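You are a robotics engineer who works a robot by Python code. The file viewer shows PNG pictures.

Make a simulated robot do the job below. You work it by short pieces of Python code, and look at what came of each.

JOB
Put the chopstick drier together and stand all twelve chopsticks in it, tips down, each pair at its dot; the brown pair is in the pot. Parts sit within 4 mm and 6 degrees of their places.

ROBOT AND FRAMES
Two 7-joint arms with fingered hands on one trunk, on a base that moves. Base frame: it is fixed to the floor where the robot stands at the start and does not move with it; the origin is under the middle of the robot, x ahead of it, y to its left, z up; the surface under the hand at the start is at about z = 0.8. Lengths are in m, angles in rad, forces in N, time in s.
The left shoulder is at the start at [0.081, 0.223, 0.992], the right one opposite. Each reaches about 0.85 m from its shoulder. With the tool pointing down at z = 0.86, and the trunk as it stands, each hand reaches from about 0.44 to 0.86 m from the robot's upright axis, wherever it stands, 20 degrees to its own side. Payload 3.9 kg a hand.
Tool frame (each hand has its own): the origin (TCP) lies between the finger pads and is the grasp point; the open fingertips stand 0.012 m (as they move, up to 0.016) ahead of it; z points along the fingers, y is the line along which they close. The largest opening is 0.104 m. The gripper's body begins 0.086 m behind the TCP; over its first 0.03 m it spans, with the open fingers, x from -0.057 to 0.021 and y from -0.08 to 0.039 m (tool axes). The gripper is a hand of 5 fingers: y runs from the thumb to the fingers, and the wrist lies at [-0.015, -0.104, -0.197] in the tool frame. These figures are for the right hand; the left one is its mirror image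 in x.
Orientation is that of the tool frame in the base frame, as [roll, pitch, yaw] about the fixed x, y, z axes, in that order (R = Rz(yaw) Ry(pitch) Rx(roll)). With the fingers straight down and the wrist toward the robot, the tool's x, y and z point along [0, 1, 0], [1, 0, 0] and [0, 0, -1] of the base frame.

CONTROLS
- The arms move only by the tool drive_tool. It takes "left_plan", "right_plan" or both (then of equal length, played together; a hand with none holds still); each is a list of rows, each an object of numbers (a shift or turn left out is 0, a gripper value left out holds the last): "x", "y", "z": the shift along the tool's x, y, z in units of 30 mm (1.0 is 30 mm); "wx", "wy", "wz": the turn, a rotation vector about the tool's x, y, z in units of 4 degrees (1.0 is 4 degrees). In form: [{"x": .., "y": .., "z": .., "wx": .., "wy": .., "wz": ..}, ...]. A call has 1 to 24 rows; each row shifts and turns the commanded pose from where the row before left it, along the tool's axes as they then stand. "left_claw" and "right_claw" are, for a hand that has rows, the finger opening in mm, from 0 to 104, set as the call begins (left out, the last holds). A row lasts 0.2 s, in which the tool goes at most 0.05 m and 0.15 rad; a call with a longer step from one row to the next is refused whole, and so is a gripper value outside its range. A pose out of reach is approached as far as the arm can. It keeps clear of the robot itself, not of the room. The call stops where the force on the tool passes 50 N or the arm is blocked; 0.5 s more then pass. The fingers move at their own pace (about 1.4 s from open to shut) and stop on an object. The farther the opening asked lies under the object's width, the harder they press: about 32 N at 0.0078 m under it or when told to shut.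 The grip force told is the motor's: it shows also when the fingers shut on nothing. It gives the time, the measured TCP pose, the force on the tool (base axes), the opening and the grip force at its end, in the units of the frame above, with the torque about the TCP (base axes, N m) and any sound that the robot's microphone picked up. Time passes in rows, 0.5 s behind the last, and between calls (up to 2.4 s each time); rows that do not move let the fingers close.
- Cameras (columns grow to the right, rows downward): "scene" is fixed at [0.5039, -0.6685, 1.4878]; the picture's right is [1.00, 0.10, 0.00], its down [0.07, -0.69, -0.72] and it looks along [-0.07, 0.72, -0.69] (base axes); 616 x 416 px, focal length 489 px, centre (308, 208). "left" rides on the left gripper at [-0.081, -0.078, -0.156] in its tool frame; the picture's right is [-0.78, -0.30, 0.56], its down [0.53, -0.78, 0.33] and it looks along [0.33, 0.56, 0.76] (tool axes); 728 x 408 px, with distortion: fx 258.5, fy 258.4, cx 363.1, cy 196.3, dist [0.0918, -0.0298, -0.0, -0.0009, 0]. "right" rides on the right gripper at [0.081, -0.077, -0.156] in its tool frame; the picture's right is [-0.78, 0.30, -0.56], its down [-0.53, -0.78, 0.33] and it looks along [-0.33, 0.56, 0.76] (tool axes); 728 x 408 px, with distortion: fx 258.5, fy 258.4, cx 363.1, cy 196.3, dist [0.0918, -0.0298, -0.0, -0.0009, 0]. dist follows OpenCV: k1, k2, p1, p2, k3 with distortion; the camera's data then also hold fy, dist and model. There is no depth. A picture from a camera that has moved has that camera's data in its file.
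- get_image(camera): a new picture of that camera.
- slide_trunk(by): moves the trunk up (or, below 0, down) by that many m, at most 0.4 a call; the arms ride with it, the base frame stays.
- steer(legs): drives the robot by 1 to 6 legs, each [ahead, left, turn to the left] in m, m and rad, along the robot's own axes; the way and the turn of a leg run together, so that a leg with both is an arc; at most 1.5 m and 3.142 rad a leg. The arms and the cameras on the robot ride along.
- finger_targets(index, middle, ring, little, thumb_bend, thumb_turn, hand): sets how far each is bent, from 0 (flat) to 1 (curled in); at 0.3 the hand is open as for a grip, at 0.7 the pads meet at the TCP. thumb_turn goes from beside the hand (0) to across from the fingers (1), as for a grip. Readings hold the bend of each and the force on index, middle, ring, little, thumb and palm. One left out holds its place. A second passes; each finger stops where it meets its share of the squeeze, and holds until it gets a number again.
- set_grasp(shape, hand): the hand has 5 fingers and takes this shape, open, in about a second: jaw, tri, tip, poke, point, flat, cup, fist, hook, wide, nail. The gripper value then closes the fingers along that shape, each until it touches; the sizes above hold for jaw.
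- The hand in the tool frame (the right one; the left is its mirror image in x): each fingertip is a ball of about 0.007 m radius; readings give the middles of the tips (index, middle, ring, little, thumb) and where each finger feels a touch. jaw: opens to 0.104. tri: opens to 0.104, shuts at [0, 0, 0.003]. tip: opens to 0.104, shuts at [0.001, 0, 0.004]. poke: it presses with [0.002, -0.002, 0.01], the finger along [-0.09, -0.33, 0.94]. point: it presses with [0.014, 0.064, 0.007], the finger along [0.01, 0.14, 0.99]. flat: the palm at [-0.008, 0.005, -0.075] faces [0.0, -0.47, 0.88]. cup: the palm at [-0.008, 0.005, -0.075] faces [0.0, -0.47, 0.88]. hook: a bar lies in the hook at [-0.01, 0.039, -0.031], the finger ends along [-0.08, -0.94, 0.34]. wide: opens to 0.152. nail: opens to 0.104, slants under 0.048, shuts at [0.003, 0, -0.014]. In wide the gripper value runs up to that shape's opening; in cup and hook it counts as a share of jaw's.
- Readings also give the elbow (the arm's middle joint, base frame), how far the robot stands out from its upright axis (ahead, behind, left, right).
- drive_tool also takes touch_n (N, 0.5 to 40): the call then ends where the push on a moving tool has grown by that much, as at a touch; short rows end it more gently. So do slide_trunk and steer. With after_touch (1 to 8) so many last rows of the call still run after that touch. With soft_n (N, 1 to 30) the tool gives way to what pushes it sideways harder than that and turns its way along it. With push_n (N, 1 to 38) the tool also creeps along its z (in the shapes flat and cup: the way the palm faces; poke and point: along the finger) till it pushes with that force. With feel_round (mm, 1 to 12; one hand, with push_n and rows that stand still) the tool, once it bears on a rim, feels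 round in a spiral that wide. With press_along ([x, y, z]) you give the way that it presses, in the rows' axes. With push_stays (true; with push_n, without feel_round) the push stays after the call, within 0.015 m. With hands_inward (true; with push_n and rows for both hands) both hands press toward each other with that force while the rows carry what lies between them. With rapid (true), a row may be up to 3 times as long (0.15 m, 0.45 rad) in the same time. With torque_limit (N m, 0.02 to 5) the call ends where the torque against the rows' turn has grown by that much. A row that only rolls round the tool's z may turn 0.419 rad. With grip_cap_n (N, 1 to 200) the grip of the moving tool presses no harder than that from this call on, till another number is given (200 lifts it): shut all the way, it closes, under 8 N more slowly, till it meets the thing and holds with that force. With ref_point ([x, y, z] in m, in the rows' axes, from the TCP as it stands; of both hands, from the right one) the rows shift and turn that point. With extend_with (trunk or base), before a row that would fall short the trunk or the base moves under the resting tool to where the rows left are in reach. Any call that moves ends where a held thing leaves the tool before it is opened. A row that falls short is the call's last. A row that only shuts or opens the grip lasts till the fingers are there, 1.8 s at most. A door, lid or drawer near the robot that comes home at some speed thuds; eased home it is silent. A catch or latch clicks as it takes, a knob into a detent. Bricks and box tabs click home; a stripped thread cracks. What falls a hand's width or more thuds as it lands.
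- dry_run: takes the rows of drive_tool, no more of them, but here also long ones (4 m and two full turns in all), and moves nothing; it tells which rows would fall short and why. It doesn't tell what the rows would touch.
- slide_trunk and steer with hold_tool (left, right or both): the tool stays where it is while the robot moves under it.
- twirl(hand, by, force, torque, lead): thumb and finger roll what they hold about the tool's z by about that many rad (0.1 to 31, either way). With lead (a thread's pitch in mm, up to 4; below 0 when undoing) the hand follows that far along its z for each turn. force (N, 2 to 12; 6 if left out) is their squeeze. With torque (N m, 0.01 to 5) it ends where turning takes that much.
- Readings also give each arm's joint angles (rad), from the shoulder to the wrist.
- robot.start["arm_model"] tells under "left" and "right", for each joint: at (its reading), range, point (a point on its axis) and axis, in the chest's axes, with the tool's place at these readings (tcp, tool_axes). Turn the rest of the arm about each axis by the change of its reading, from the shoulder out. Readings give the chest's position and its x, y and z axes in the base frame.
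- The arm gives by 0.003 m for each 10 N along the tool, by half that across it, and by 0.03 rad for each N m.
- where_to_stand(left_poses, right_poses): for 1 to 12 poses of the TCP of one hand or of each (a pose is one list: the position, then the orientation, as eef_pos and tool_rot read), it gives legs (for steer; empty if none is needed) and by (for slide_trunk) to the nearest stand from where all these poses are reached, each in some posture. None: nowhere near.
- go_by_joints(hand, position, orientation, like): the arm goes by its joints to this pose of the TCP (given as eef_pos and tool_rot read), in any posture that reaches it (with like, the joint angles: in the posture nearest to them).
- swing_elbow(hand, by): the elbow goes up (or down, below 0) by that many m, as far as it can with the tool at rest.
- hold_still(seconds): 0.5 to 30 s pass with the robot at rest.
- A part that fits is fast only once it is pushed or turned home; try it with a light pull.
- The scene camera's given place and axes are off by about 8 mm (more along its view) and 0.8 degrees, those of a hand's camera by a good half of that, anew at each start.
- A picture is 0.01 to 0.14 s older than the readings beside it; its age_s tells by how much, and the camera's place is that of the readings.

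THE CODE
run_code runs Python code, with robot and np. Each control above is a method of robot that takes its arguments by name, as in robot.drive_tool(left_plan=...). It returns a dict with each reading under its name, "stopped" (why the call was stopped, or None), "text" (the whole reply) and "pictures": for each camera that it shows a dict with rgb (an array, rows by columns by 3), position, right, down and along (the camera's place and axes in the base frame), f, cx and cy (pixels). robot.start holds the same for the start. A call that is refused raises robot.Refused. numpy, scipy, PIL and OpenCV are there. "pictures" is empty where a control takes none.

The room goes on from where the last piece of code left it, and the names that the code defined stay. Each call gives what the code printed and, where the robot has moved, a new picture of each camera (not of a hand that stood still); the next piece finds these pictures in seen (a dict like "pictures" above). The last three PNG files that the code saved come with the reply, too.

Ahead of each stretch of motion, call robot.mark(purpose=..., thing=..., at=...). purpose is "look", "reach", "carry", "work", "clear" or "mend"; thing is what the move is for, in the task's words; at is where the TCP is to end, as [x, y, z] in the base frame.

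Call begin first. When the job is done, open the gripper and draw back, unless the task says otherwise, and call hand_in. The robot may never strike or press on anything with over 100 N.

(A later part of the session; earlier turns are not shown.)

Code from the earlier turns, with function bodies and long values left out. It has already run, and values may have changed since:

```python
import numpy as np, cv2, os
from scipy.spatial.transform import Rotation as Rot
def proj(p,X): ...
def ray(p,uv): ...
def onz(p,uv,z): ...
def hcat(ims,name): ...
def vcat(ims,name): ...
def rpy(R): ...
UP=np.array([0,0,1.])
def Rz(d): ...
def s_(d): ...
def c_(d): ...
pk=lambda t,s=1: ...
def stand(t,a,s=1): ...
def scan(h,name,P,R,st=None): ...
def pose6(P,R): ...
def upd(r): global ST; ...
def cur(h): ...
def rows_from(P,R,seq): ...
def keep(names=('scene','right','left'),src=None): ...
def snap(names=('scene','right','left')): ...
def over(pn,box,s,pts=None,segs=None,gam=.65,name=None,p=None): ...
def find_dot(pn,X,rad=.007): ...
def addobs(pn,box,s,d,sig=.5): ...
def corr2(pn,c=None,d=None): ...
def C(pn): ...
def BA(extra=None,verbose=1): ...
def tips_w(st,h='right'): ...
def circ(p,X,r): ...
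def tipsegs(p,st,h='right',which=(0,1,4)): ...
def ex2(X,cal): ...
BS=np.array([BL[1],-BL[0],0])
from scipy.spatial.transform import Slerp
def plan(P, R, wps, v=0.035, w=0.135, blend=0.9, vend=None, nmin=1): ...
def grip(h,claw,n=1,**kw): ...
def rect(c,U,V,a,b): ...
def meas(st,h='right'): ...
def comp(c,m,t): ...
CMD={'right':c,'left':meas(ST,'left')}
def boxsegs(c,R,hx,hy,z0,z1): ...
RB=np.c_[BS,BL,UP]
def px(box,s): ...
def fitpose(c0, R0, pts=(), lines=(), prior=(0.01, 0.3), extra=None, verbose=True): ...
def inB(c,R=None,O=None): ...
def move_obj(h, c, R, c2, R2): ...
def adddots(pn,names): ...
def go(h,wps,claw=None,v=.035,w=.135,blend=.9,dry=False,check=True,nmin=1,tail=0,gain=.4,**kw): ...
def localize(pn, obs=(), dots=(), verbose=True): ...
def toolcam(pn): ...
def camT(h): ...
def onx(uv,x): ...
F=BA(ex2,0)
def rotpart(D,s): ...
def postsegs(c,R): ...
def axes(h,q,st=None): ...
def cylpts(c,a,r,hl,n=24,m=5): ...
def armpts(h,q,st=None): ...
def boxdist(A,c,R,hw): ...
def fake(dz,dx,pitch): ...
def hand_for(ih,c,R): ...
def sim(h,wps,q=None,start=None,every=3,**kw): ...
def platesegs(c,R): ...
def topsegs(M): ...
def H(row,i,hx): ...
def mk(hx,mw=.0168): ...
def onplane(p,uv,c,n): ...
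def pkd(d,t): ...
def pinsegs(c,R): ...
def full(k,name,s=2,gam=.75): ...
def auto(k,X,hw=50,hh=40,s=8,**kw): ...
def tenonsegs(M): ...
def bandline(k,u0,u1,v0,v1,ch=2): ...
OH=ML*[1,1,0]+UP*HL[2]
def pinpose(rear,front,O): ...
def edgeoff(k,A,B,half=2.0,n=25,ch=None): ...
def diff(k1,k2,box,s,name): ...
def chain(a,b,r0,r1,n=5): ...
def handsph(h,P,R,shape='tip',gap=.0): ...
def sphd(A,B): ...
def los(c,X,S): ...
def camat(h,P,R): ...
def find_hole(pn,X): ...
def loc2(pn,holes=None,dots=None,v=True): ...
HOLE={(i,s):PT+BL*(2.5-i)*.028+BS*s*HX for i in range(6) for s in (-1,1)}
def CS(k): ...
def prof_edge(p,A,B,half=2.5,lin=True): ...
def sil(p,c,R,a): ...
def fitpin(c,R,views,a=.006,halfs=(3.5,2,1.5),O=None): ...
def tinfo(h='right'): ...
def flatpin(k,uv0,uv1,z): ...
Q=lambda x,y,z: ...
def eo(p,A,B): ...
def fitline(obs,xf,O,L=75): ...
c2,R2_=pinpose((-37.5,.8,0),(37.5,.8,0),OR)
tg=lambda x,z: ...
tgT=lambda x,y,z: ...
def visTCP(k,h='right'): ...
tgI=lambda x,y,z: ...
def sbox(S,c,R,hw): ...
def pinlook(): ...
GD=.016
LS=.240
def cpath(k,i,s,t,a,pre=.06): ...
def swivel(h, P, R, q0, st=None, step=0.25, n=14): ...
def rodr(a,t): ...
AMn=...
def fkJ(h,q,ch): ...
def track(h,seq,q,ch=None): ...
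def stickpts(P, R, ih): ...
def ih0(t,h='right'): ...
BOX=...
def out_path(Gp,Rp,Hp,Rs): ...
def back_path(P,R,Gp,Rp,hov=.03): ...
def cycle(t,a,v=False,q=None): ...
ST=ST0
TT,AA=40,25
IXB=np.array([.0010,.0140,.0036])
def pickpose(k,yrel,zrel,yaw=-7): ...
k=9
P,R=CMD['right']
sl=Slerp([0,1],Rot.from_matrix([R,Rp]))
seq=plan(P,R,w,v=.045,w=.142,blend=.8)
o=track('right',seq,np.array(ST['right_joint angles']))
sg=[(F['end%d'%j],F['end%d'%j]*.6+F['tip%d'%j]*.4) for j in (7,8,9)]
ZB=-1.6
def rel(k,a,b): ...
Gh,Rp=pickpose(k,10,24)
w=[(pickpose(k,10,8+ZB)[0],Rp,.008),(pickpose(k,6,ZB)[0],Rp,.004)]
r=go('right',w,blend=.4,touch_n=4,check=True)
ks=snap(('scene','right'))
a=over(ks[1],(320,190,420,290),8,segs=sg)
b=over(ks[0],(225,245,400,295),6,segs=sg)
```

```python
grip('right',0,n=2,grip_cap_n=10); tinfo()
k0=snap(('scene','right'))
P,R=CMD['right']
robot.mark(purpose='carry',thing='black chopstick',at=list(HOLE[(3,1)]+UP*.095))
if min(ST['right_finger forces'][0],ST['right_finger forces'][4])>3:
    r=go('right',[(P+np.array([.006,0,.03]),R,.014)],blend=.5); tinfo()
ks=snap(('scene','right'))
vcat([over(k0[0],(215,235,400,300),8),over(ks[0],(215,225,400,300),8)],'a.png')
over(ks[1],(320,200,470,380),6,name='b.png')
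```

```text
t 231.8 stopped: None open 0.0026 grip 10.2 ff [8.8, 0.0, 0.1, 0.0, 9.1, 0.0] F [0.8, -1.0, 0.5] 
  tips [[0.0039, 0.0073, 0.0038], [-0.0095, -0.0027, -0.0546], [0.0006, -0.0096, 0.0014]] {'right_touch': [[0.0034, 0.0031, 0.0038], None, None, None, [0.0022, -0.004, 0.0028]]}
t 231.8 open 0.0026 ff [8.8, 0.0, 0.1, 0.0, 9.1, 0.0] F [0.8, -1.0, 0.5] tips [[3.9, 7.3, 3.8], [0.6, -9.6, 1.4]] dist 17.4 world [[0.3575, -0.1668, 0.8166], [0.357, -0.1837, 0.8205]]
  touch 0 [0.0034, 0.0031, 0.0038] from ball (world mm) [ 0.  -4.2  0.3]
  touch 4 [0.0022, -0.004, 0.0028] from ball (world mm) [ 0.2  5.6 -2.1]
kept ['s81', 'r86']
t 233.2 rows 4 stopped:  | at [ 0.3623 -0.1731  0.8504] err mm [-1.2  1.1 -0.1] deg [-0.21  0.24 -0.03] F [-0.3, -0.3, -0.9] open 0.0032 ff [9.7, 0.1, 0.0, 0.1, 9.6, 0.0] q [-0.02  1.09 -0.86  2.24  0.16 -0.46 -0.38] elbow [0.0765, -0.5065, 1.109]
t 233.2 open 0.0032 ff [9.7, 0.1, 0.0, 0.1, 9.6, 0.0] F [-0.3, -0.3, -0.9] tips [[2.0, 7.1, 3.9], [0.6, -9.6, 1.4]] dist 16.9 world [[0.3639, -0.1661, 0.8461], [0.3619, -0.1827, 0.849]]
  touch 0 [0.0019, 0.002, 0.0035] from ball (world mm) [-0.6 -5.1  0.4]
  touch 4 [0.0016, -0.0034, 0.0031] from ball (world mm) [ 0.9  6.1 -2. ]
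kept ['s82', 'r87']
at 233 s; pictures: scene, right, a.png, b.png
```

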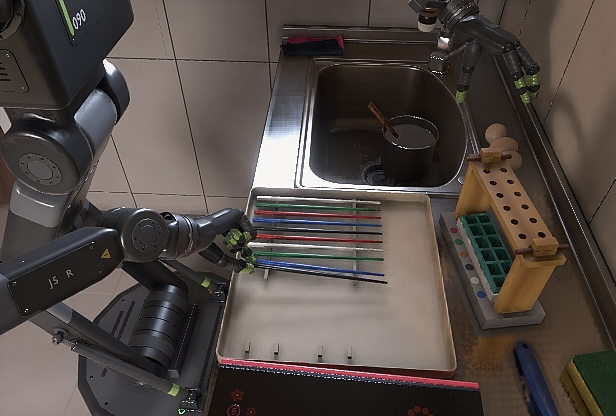

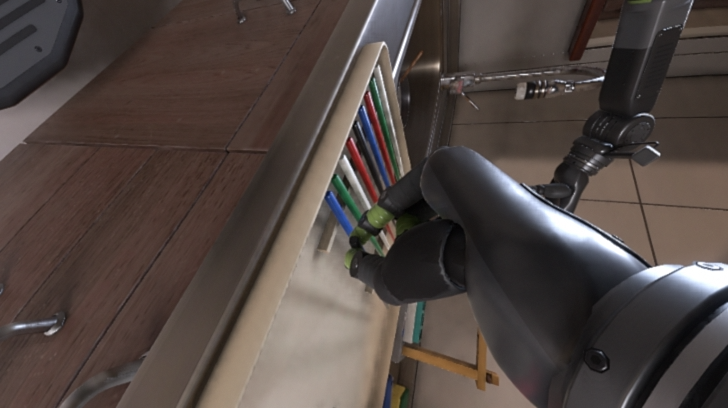

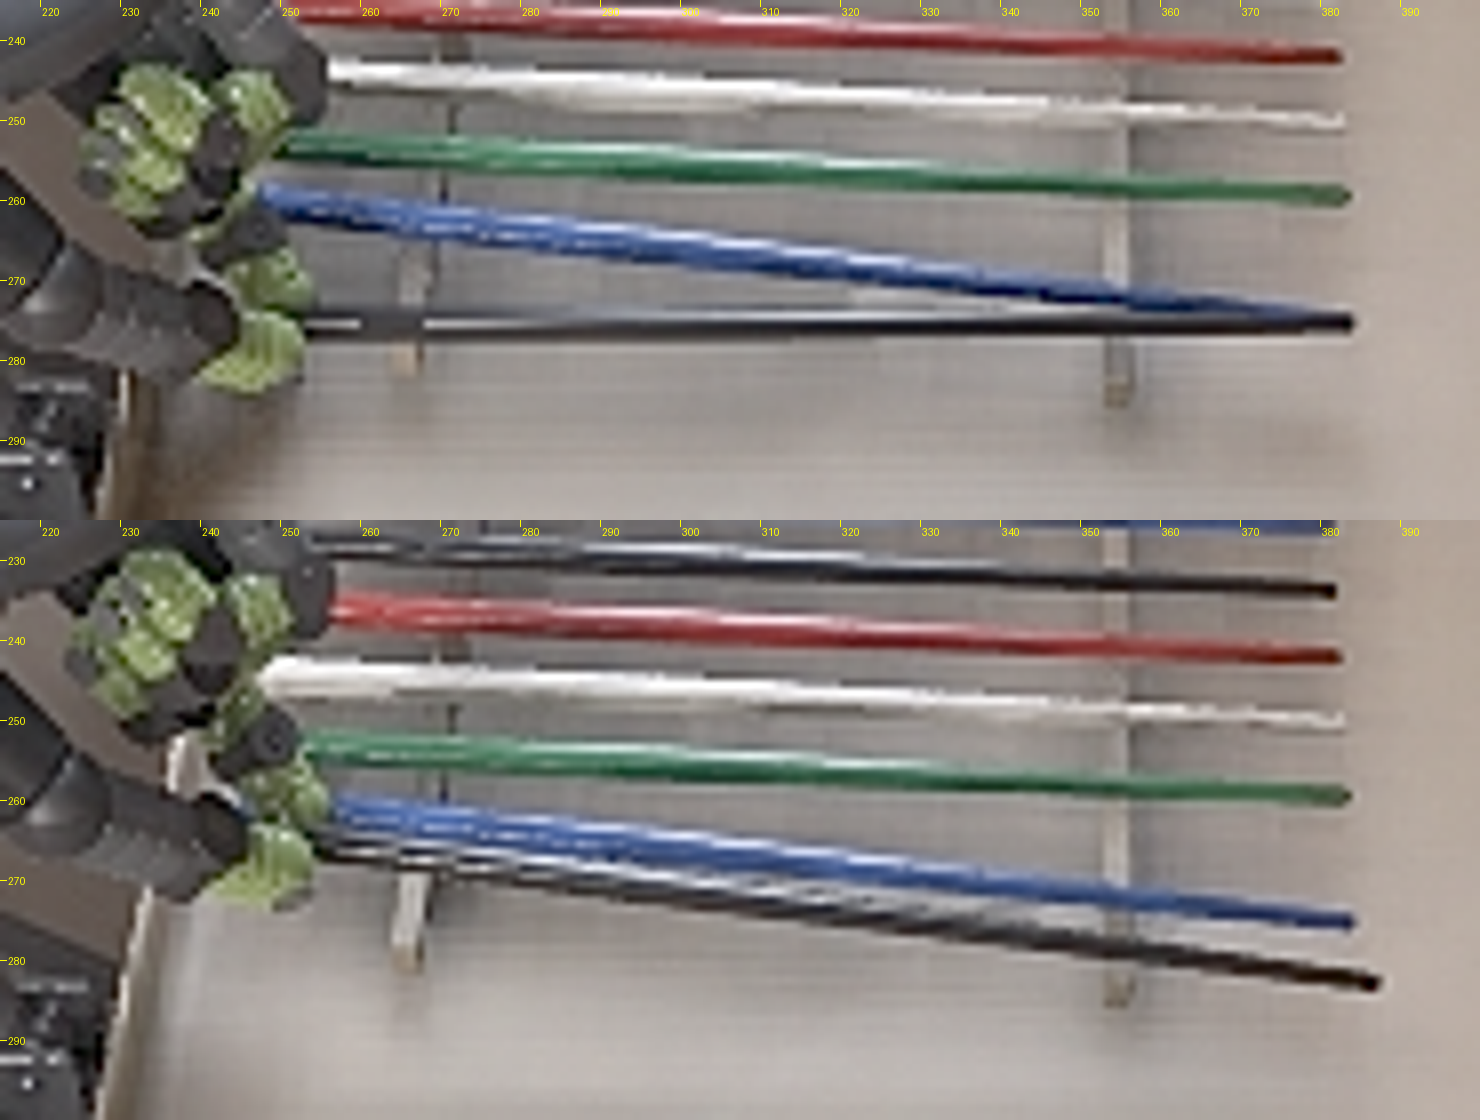

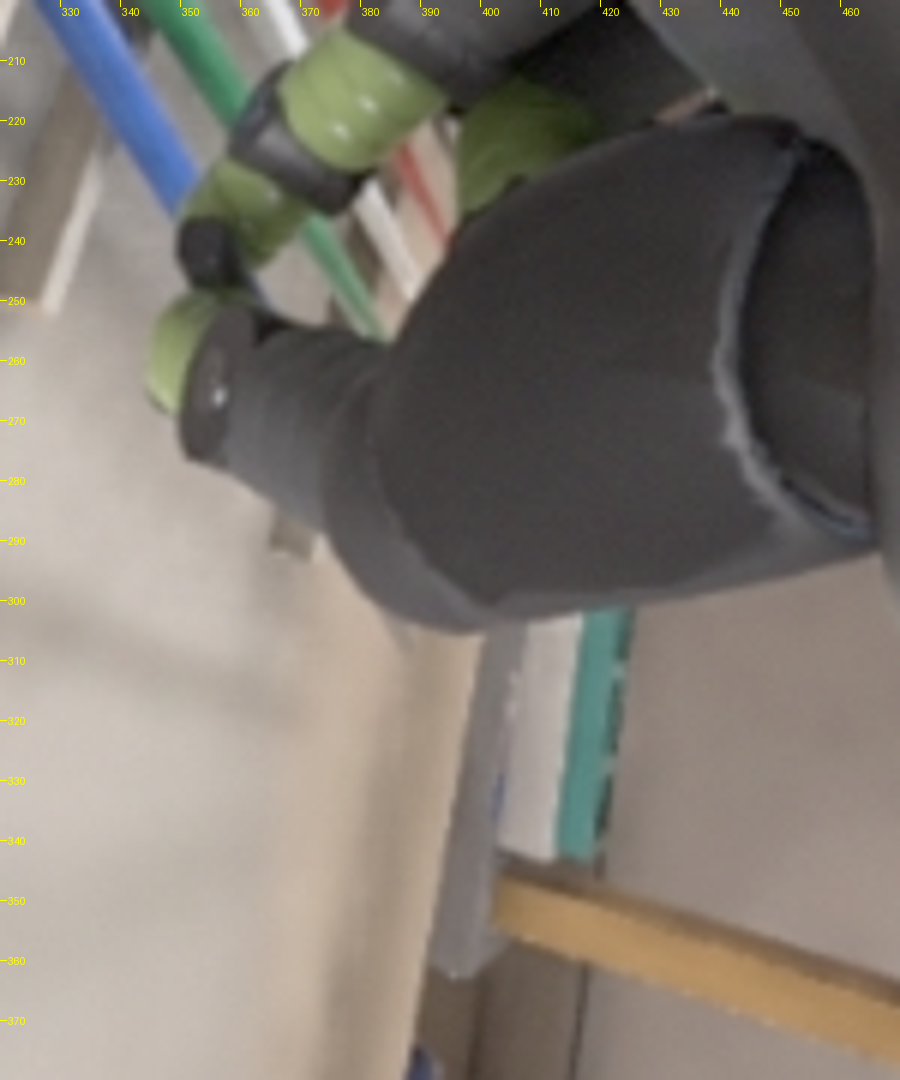

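```python
P,R=CMD['right']; T=np.array(ST['right_fingertips']); pb=(T[0]+T[4])/2; pin_=P+R@pb
tipf=onz(C('s82'),np.array([387.2,283.]),.8095); print(tipf,np.linalg.norm(tipf-pin_))
Rin=pkd(Rz(-6)@BS,55)
def arc(tipf,pin_,th,Lr):
    d=(tipf-pin_)*[1,1,0]; d/=np.linalg.norm(d); return tipf-d*Lr*c_(th)+UP*Lr*s_(th)
sl=Slerp([0,1],Rot.from_matrix([R,Rin])); W=lambda X,s,*v:(X-sl(s).as_matrix()@pb,sl(s).as_matrix())+v
w=[W(arc(tipf,pin_,th,.228),s,.03) for th,s in ((25,.0),(42,.1),(58,.25))]+[W(arc(tipf,pin_,73,.24),.45,.03),W(np.array([.54,-.155,1.12]),.8,.03),W(np.array([.60,-.145,1.195]),1,.025)]
seq=plan(P,R,w,blend=.8); o=track('right',seq,np.array(ST['right_joint angles'])); print(len(seq),np.array([x[0] for x in o[::3]+o[-1:]]).round(2))
r=go('right',w,blend=.8); tinfo()
ks=snap()
full(ks[1],'a.png'); full(ks[2],'b.png')
```

```text
[ 0.5891 -0.1615  0.8095] 0.22915104177144927
17 [[ 0.01  1.11 -0.87  2.26  0.2  -0.47 -0.39]
 [ 0.26  1.19 -0.88  2.37  0.48 -0.61 -0.45]
 [ 0.56  1.15 -0.89  2.31  0.82 -0.69 -0.63]
 [ 0.79  1.07 -0.89  2.18  1.07 -0.74 -0.84]
 [ 0.97  1.01 -0.85  2.12  1.23 -0.84 -0.95]
 [ 1.13  0.9  -0.84  1.95  1.34 -0.93 -1.07]
 [ 1.14  0.88 -0.84  1.93  1.36 -0.94 -1.08]]
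t 237.1 rows 17 stopped:  | at [ 0.5981 -0.145   1.1982] err mm [-0.4 -1.1  0.6] deg [ 0.19 -0.1   0.14] F [0.3, -0.3, -0.2] open 0.003 ff [9.4, 0.0, 0.1, 0.0, 9.3, 0.0] q [ 1.13  0.88 -0.82  1.94  1.35 -0.95 -1.08] elbow [0.2713, -0.4683, 1.1878]
t 237.1 open 0.003 ff [9.4, 0.0, 0.1, 0.0, 9.3, 0.0] F [0.3, -0.3, -0.2] tips [[2.0, 7.1, 3.9], [2.1, -9.3, 2.8]] dist 16.4 world [[0.5995, -0.1377, 1.1944], [0.6001, -0.1541, 1.1948]]
  touch 0 [0.0033, 0.0025, 0.0038] from ball (world mm) [-0.4 -4.7 -1. ]
  touch 4 [0.003, -0.0037, 0.0034] from ball (world mm) [-0.6  5.6 -1.1]
kept ['s83', 'r88', 'l44']
at 237 s; pictures: scene, right, a.png, b.png
```

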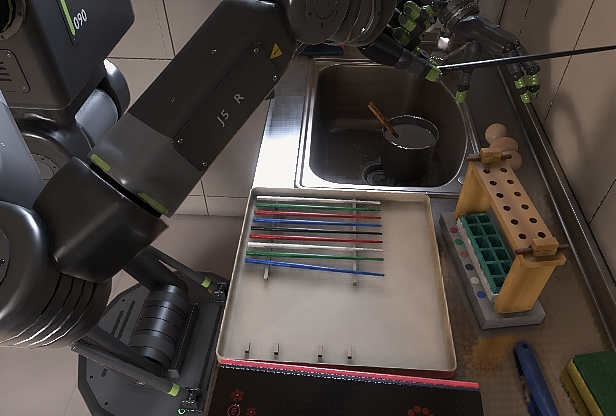

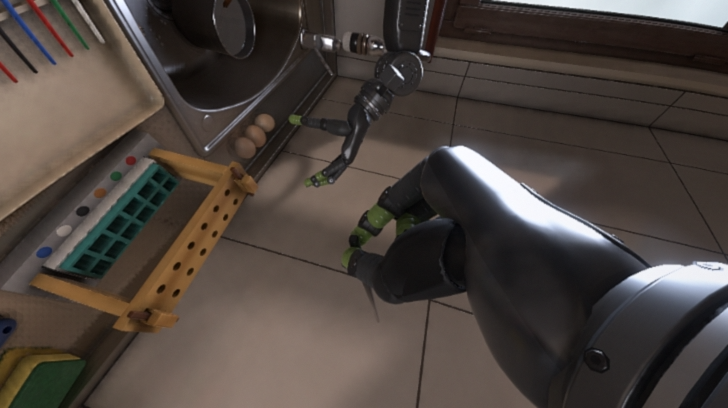

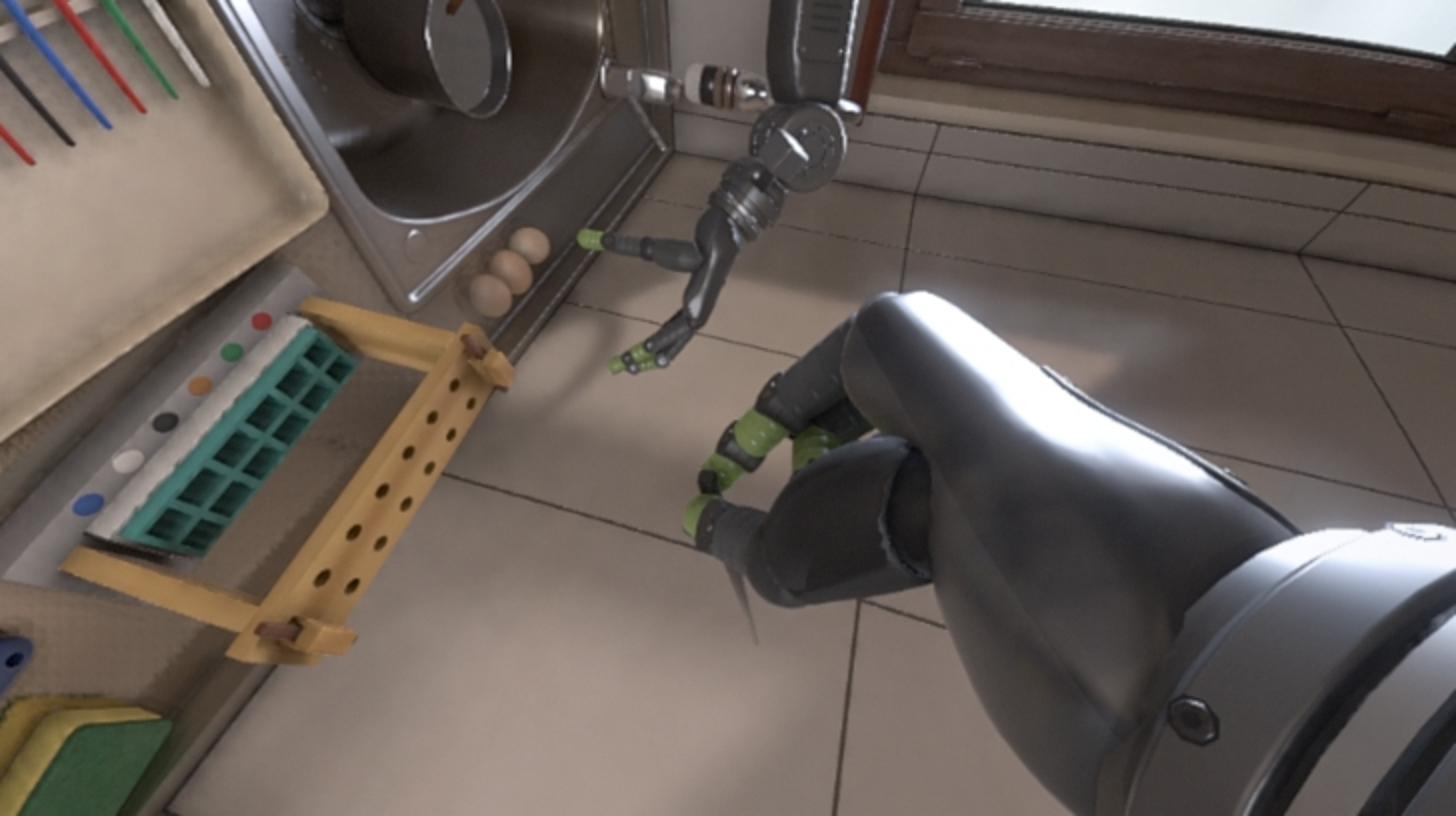

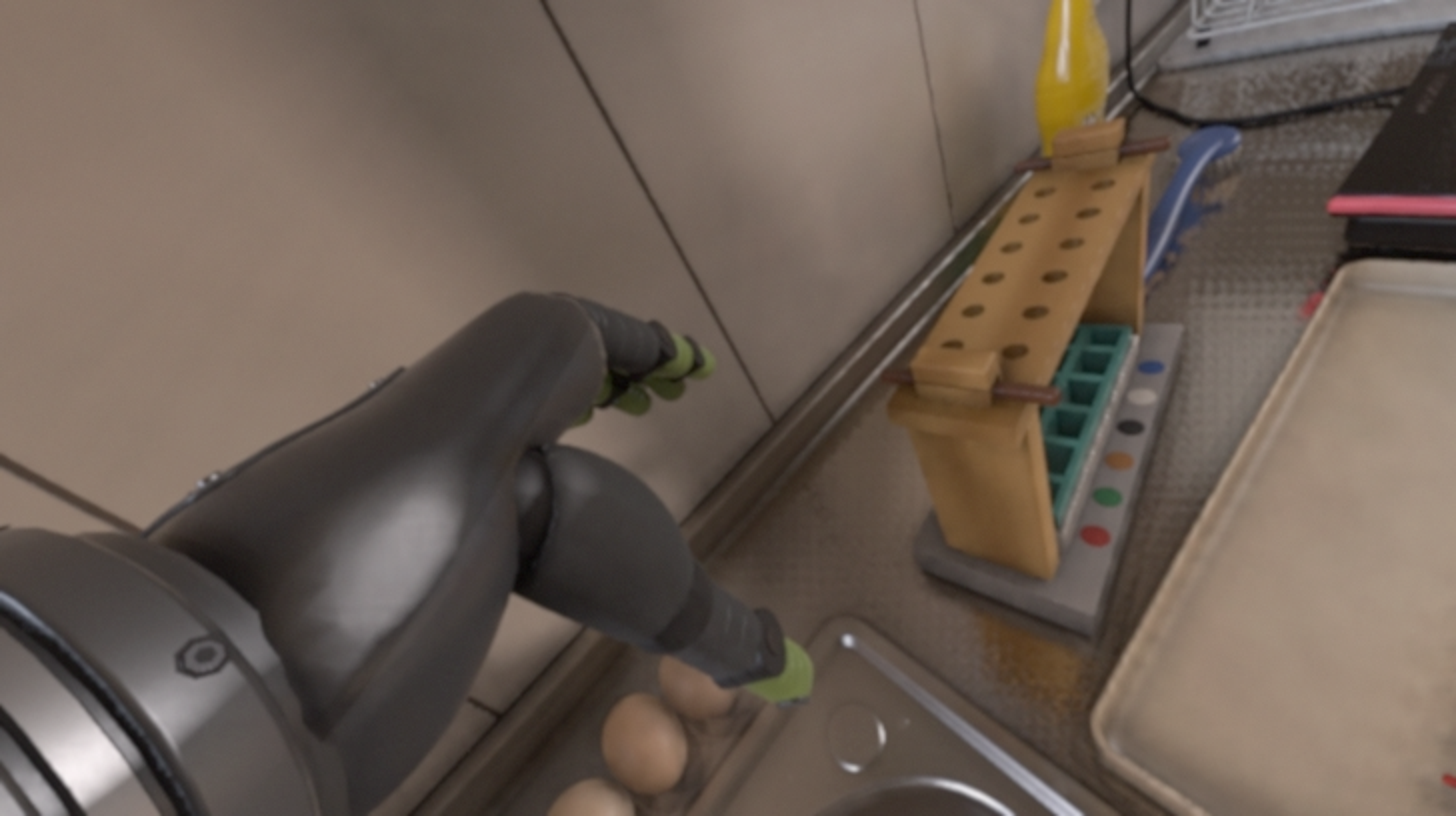

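```python
import inspect
ks=snap(['scene','right','left']); print(ks)
full(ks[0],'a.png'); full(ks[1],'b.png'); full(ks[2],'c.png')
tinfo('right')
```

```text
kept ['s84', 'r89', 'l45']
['s84', 'r89', 'l45']
t 237.1 open 0.003 ff [9.4, 0.0, 0.1, 0.0, 9.3, 0.0] F [0.3, -0.3, -0.2] tips [[2.0, 7.1, 3.9], [2.1, -9.3, 2.8]] dist 16.4 world [[0.5995, -0.1377, 1.1944], [0.6001, -0.1541, 1.1948]]
  touch 0 [0.0033, 0.0025, 0.0038] from ball (world mm) [-0.4 -4.7 -1. ]
  touch 4 [0.003, -0.0037, 0.0034] from ball (world mm) [-0.6  5.6 -1.1]
at 237 s; pictures: a.png, b.png, c.png
```

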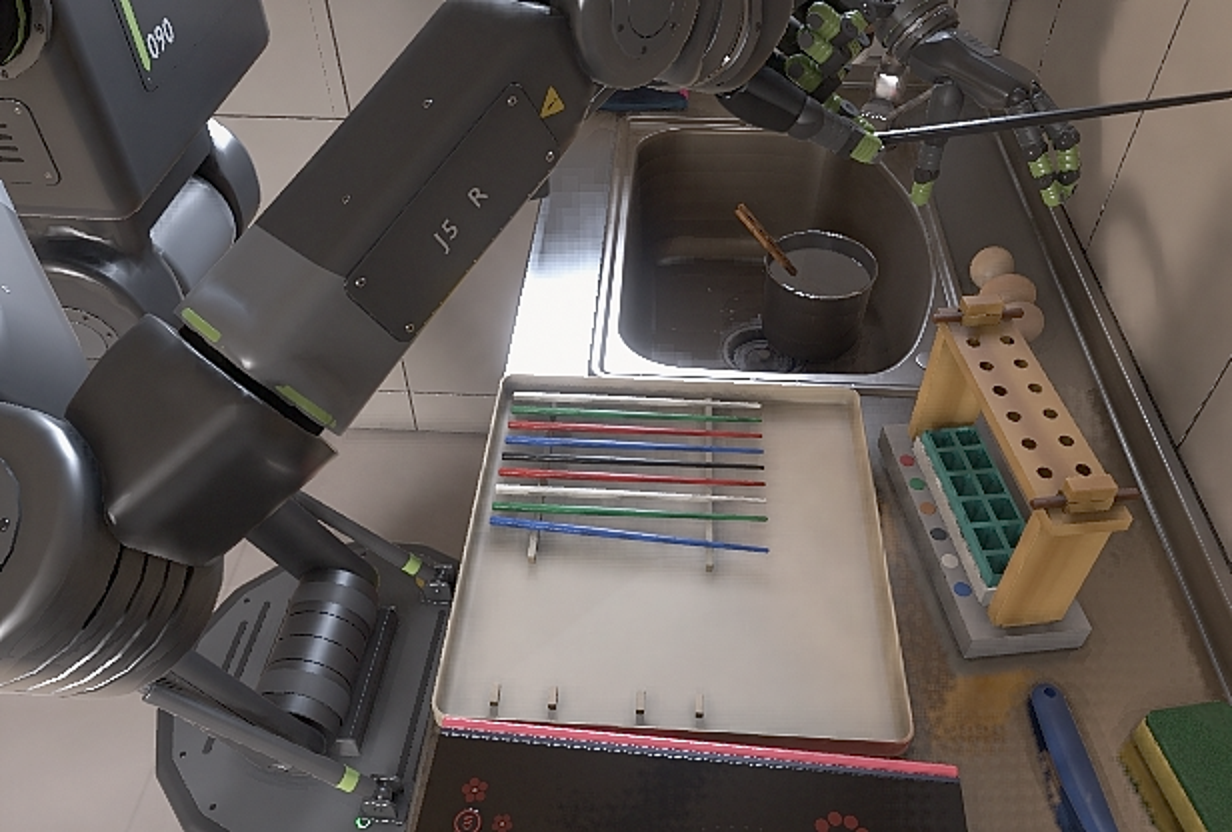

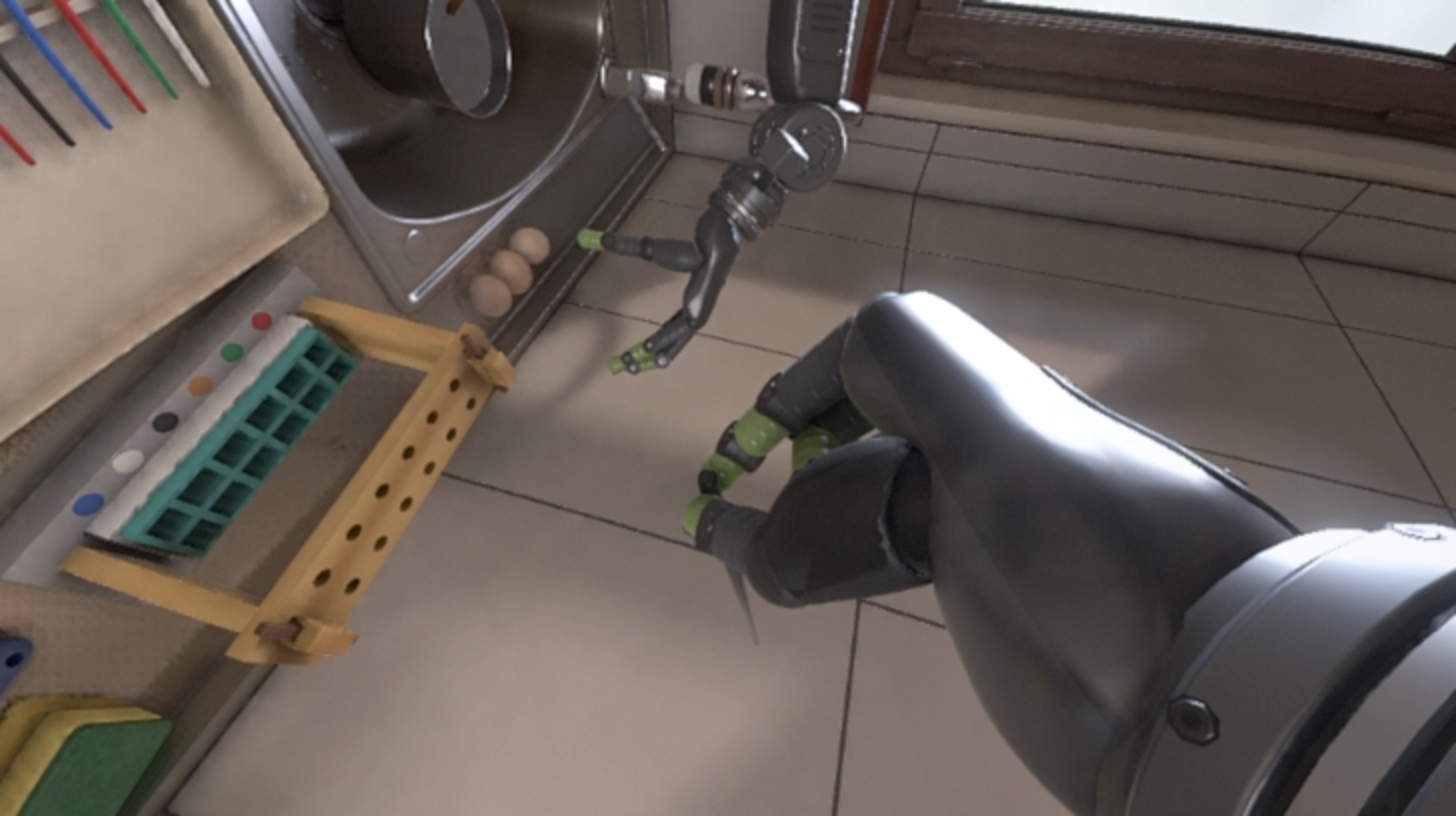

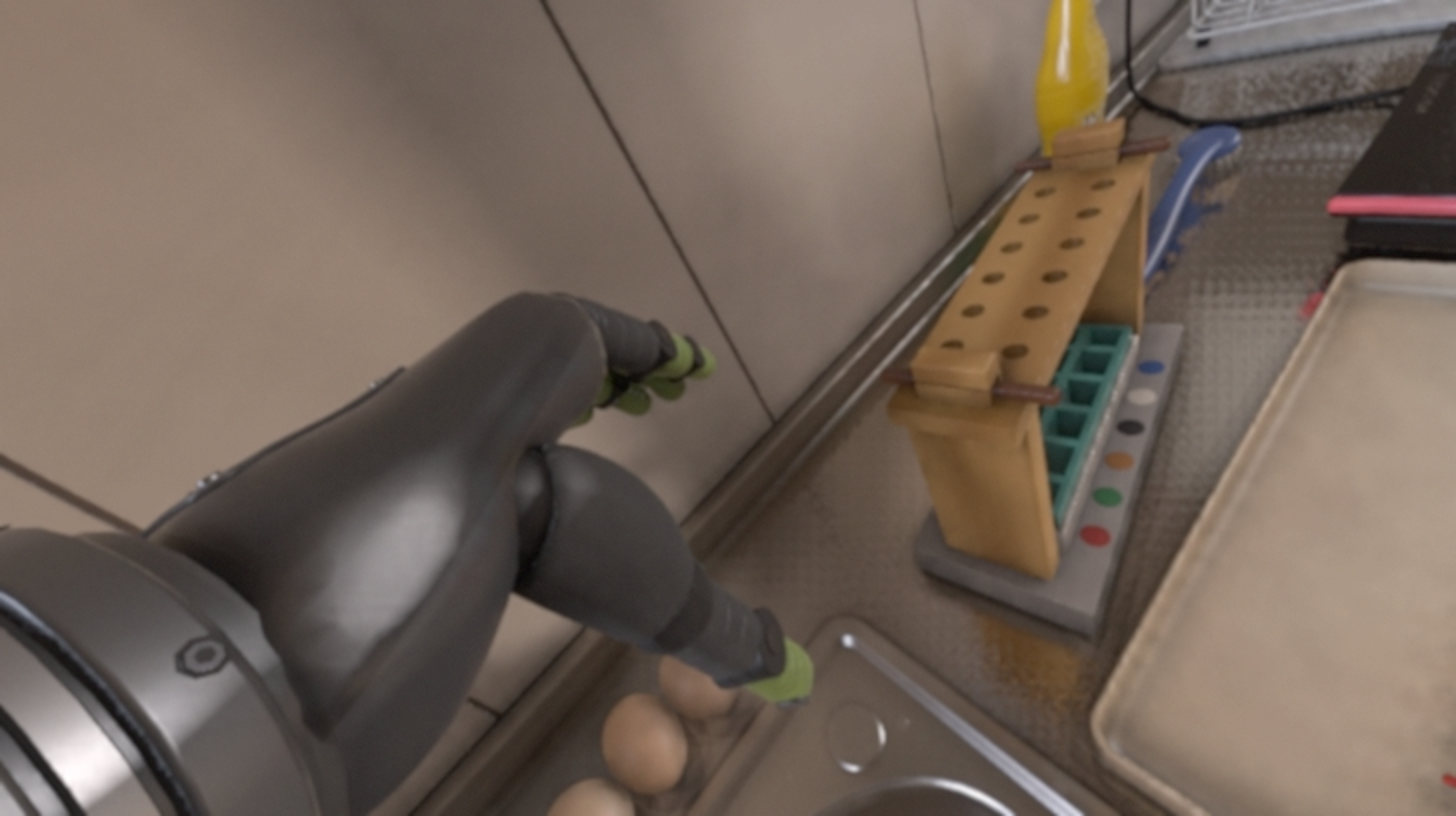

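```python
im1=over('r89',(345,240,405,335),8); im2=over('s84',(420,30,616,90),5)
hcat([im1,im2],'a.png')
P,R=cur('right'); print(P,R.round(3))
p=C('r89'); 
pin=P+R@np.array([.002,-.001,.0035])
v=ray(p,np.array([378.5,321.5])); o=p['position']
# sphere intersection
b=v@(o-pin); 
for L in (.224,.228):
    t=-b+np.sqrt(b*b-((o-pin)@(o-pin)-L*L)); X=o+t*v; d=(X-pin)/L; print(L,X,d,R.T@d, proj(C('s84'),np.linspace(pin,X,6)).round(1).tolist())
```

```text
[ 0.5981 -0.145   1.1982] [[-0.569 -0.096  0.816]
 [-0.052  0.995  0.081]
 [-0.82   0.003 -0.572]]
0.224 [ 0.8208 -0.1252  1.2257] [0.986  0.092  0.1391] [-0.6804 -0.0026  0.7328] [[435.2, 71.7], [475.2, 66.8], [516.0, 61.8], [557.3, 56.8], [599.4, 51.7], [642.2, 46.5]]
0.228 [ 0.8247 -0.124   1.2258] [0.986  0.0955 0.1369] [-0.6788  0.0008  0.7344] [[435.2, 71.7], [475.9, 66.7], [517.3, 61.7], [559.4, 56.6], [602.1, 51.4], [645.6, 46.1]]
at 237 s; pictures: a.png
```

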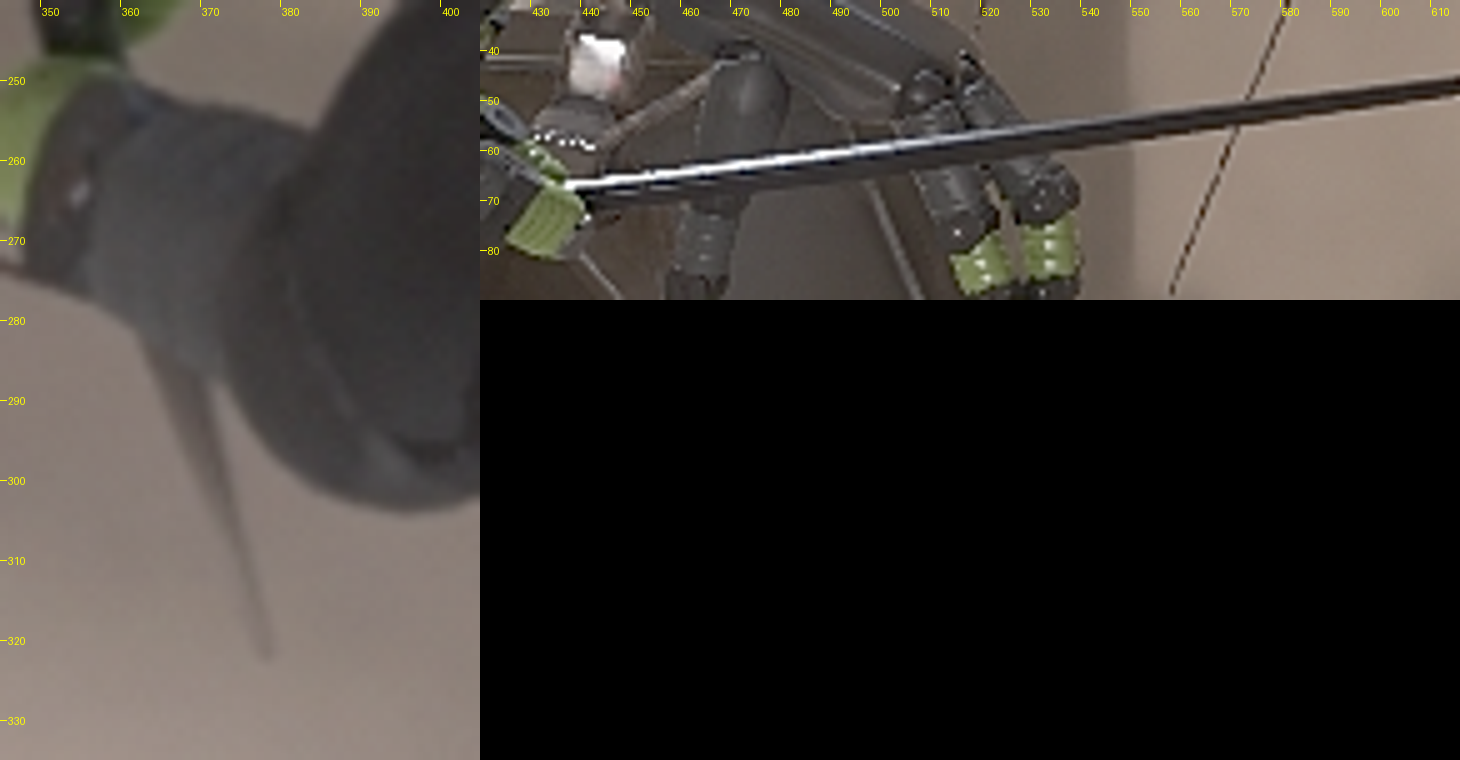

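```python
def ihset(pin,d,gd=.014): 
    d=np.array(d,float); d/=np.linalg.norm(d); return (np.array(pin)-d*gd,d)
IH=ihset([.002,-.001,.0035],[-.68,-.001,.7335])
def tipof(P,R,ih): return P+R@(ih[0]+LS*ih[1])
def upright(ih,tip,a=25,h='right',dirn=None):
    # hand pose with the held stick along dirn (default straight down) and its tip at tip; tool z heading a deg from BS
    d=ih[1]; t=np.degrees(np.arcsin(d[2])); R=stand(t,a,1) if h=='right' else stand(t,a,-1)
    w=R@d; tgt=-UP if dirn is None else dirn/np.linalg.norm(dirn); ax=np.cross(w,tgt); 
    R=Rot.from_rotvec(ax/(np.linalg.norm(ax)+1e-12)*np.arctan2(np.linalg.norm(ax),w@tgt)).as_matrix()@R
    return tip-R@(ih[0]+LS*d),R
def chk(h,wps,ih,start=None,q=None,every=2,**kw):
    P,R=start or CMD[h]; seq=plan(P,R,wps,**kw); q=np.array(ST[h+'_joint angles']) if q is None else q
    tr=track(h,seq,q); o='left' if h=='right' else 'right'; So=handsph(o,*cur(o),shape='jaw',gap=.1); mn={}; qq=q; mx=0
    for i,((Pi,Ri),(qi,e,el,wr)) in enumerate(zip(seq,tr)):
        S=handsph(h,Pi,Ri); mx=max(mx,np.abs(qi-qq).max()); qq=qi
        c={'hand-'+b:sbox(S,*BOX[b]) for b in BOX}; c['hand-other']=sphd(S,So)
        if ih is not None:
            K=stickpts(Pi,Ri,ih); c.update({'st-'+b:sbox(K,*BOX[b]) for b in BOX}); c['st-other']=sphd(K,So); c['st-wall']=.92-K[:,0].max()
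        for k,v in c.items(): mn[k]=min(mn.get(k,9),float(np.min(v)))
        if i%every==0 or i==len(seq)-1: print(i,Pi.round(3),'tip',None if ih is None else tipof(Pi,Ri,ih).round(3),qi.round(2),'el',el.round(2),'e %.3f'%e)
    print('rows',len(seq),'maxstep %.2f'%mx,{k:round(v,3) for k,v in mn.items()}); return qq
Hp,Rs=upright(IH,HOLE[(3,1)]+UP*.025); print(Hp,Rs.round(3))
P,R=CMD['right']; sl=Slerp([0,1],Rot.from_matrix([R,Rs])); m=lambda s:sl(s).as_matrix()
wps=[(np.array([.64,-.14,1.212]),m(.45)),(np.array([.71,-.13,1.22]),m(.8)),(Hp,Rs)]
chk('right',wps,IH,v=.035,w=.13)
```

```text
[ 0.773  -0.1227  1.2175] [[ 0.59   0.593  0.548]
 [ 0.435 -0.805  0.403]
 [ 0.68   0.001 -0.733]]
0 [ 0.6   -0.144  1.198] tip [ 0.825 -0.13   1.224] [ 1.13  0.88 -0.81  1.94  1.33 -0.93 -1.04] el [ 0.28 -0.47  1.19] e 0.000
2 [ 0.607 -0.143  1.201] tip [ 0.833 -0.166  1.211] [ 1.09  0.86 -0.79  1.95  1.2  -0.88 -0.76] el [ 0.28 -0.46  1.18] e 0.000
4 [ 0.616 -0.143  1.204] tip [ 0.835 -0.201  1.191] [ 1.04  0.83 -0.74  1.97  1.02 -0.87 -0.45] el [ 0.28 -0.46  1.17] e 0.000
6 [ 0.624 -0.142  1.207] tip [ 0.829 -0.23   1.167] [ 0.99  0.77 -0.69  1.98  0.84 -0.91 -0.15] el [ 0.28 -0.44  1.15] e 0.000
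8 [ 0.632 -0.141  1.209] tip [ 0.818 -0.251  1.138] [ 0.95  0.7  -0.63  1.98  0.67 -1.    0.12] el [ 0.29 -0.42  1.13] e 0.000
10 [ 0.642 -0.14   1.212] tip [ 0.803 -0.262  1.108] [ 0.92  0.6  -0.58  1.97  0.51 -1.11  0.35] el [ 0.3  -0.4   1.12] e 0.000
12 [ 0.659 -0.137  1.214] tip [ 0.792 -0.262  1.078] [ 0.92  0.49 -0.54  1.92  0.37 -1.21  0.55] el [ 0.32 -0.37  1.11] e 0.000
14 [ 0.677 -0.135  1.216] tip [ 0.78  -0.251  1.05 ] [ 0.94  0.39 -0.51  1.84  0.25 -1.31  0.73] el [ 0.33 -0.34  1.1 ] e 0.000
16 [ 0.695 -0.132  1.218] tip [ 0.768 -0.23   1.027] [ 0.97  0.28 -0.48  1.75  0.14 -1.39  0.91] el [ 0.34 -0.31  1.1 ] e 0.000
18 [ 0.715 -0.129  1.22 ] tip [ 0.761 -0.201  1.009] [ 1.01  0.18 -0.44  1.63  0.05 -1.46  1.07] el [ 0.35 -0.27  1.11] e 0.000
20 [ 0.743 -0.126  1.219] tip [ 0.765 -0.165  0.996] [ 1.07  0.08 -0.39  1.46 -0.03 -1.49  1.25] el [ 0.37 -0.24  1.13] e 0.000
22 [ 0.769 -0.123  1.218] tip [ 0.774 -0.126  0.991] [ 1.15  0.   -0.34  1.26 -0.08 -1.5   1.41] el [ 0.38 -0.22  1.15] e 0.000
23 [ 0.773 -0.123  1.218] tip [ 0.776 -0.12   0.99 ] [ 1.17 -0.01 -0.33  1.22 -0.09 -1.5   1.44] el [ 0.38 -0.21  1.16] e 0.000
rows 24 maxstep 0.16 {'hand-tray': 0.358, 'hand-hob': 0.359, 'hand-drier': 0.237, 'hand-tenL': 0.242, 'hand-tenR': 0.218, 'hand-other': 0.224, 'st-tray': 0.185, 'st-hob': 0.208, 'st-drier': 0.023, 'st-tenL': 0.104, 'st-tenR': 0.022, 'st-other': 0.18, 'st-wall': 0.085}
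at 237 s; pictures: none, as the robot has not moved
```

```python
print(AMn['right'][5].round(2).tolist())
import io,contextlib
def quiet(f,*a,**k):
    with contextlib.redirect_stdout(io.StringIO()): return f(*a,**k)
for a in (10,25,40):
    Hp,Rs=upright(IH,HOLE[(3,1)]+UP*.025,a); sl=Slerp([0,1],Rot.from_matrix([R,Rs])); m=lambda s:sl(s).as_matrix()
    wps=[(np.array([.62,-.14,1.215]),m(.45)),(np.array([.685,-.13,1.232]),m(.85)),(Hp,Rs)]
    q=quiet(chk,'right',wps,IH,v=.035,w=.14)
    tr=track('right',[(Hp-UP*z,Rs) for z in np.linspace(0,.165,8)],q)
    print(a,[ (t[0].round(2).tolist(),round(t[1],3),t[2].round(2).tolist()) for t in (tr[0],tr[-1])])
    cam=camat('right',Hp,Rs); print('  cam',cam['position'].round(3),proj(cam,np.array([HOLE[(3,1)],tipof(Hp,Rs,IH),HOLE[(0,1)],HOLE[(5,1)]])).round(0).tolist())
```

```text
[[-1.15, 2.97], [-0.4, 2.57], [-2.57, 2.57], [0.03, 2.51], [-2.86, 2.86], [-2.01, 2.01], [-3.0, 3.0]]
10 [([1.18, -0.17, -0.23, 1.13, -0.45, -1.56, 1.59], np.float64(0.0), [0.38, -0.16, 1.17]), ([0.88, -0.14, -0.29, 1.13, -0.51, -1.31, 1.75], np.float64(0.0), [0.33, -0.17, 1.08])]
  cam [ 0.701 -0.067  1.385] [[380.0, 327.0], [378.0, 323.0], [352.0, 394.0], [395.0, 291.0]]
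25 [([1.17, 0.01, -0.35, 1.22, -0.07, -1.5, 1.46], np.float64(0.0), [0.38, -0.22, 1.16]), ([0.87, 0.04, -0.4, 1.22, -0.15, -1.22, 1.57], np.float64(0.0), [0.33, -0.23, 1.07])]
  cam [ 0.69  -0.088  1.385] [[380.0, 327.0], [378.0, 323.0], [339.0, 382.0], [403.0, 296.0]]
40 [([1.21, 0.17, -0.46, 1.22, 0.32, -1.37, 1.32], np.float64(0.0), [0.38, -0.27, 1.17]), ([0.91, 0.2, -0.5, 1.22, 0.22, -1.08, 1.37], np.float64(0.0), [0.34, -0.28, 1.09])]
  cam [ 0.685 -0.112  1.385] [[380.0, 327.0], [378.0, 323.0], [329.0, 366.0], [410.0, 304.0]]
at 237 s; pictures: none, as the robot has not moved
```

```python
Hp,Rs=upright(IH,HOLE[(3,1)]+UP*.025,25); P,R=CMD['right']; sl=Slerp([0,1],Rot.from_matrix([R,Rs])); m=lambda s:sl(s).as_matrix()
wps=[(np.array([.62,-.14,1.215]),m(.45)),(np.array([.69,-.13,1.232]),m(.85)),(Hp,Rs)]
chk('right',wps,IH,v=.035,w=.142,every=30,blend=.8)
robot.mark(purpose='carry',thing='black chopstick',at=(Hp-UP*.155).tolist())
go('right',wps,v=.035,w=.142,blend=.8)
ks=snap(); tinfo()
full(ks[0],'a.png'); full(ks[1],'b.png'); full(ks[2],'c.png')
```

```text
0 [ 0.599 -0.144  1.198] tip [ 0.825 -0.132  1.223] [ 1.12  0.88 -0.81  1.94  1.33 -0.93 -1.03] el [ 0.28 -0.47  1.19] e 0.000
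21 [ 0.773 -0.123  1.218] tip [ 0.776 -0.12   0.99 ] [ 1.17  0.01 -0.35  1.22 -0.07 -1.5   1.46] el [ 0.38 -0.22  1.16] e 0.000
rows 22 maxstep 0.18 {'hand-tray': 0.359, 'hand-hob': 0.359, 'hand-drier': 0.237, 'hand-tenL': 0.243, 'hand-tenR': 0.218, 'hand-other': 0.225, 'st-tray': 0.183, 'st-hob': 0.214, 'st-drier': 0.023, 'st-tenL': 0.104, 'st-tenR': 0.033, 'st-other': 0.18, 'st-wall': 0.091}
t 242.7 rows 22 stopped:  | at [ 0.774  -0.1204  1.2176] err mm [1.  2.3 0.1] deg [-0.16 -0.15 -0.02] F [-0.6, 1.3, -0.7] open 0.0023 ff [8.8, 0.1, 0.0, 0.1, 8.7, 0.0] q [ 1.21  0.11 -0.52  1.24  0.08 -1.51  1.58] elbow [0.3808, -0.2488, 1.1718]
kept ['s85', 'r90', 'l46']
t 242.7 open 0.0023 ff [8.8, 0.1, 0.0, 0.1, 8.7, 0.0] F [-0.6, 1.3, -0.7] tips [[2.2, 7.3, 3.9], [2.1, -9.3, 2.8]] dist 16.6 world [[0.7818, -0.1238, 1.2163], [0.7713, -0.1109, 1.2169]]
  touch 0 [0.0024, 0.0026, 0.0036] from ball (world mm) [-2.8  3.8  0.3]
  touch 4 [0.0019, -0.0038, 0.0031] from ball (world mm) [ 3.3 -4.4 -0.3]
at 243 s; pictures: scene, right, a.png, b.png, c.png
```

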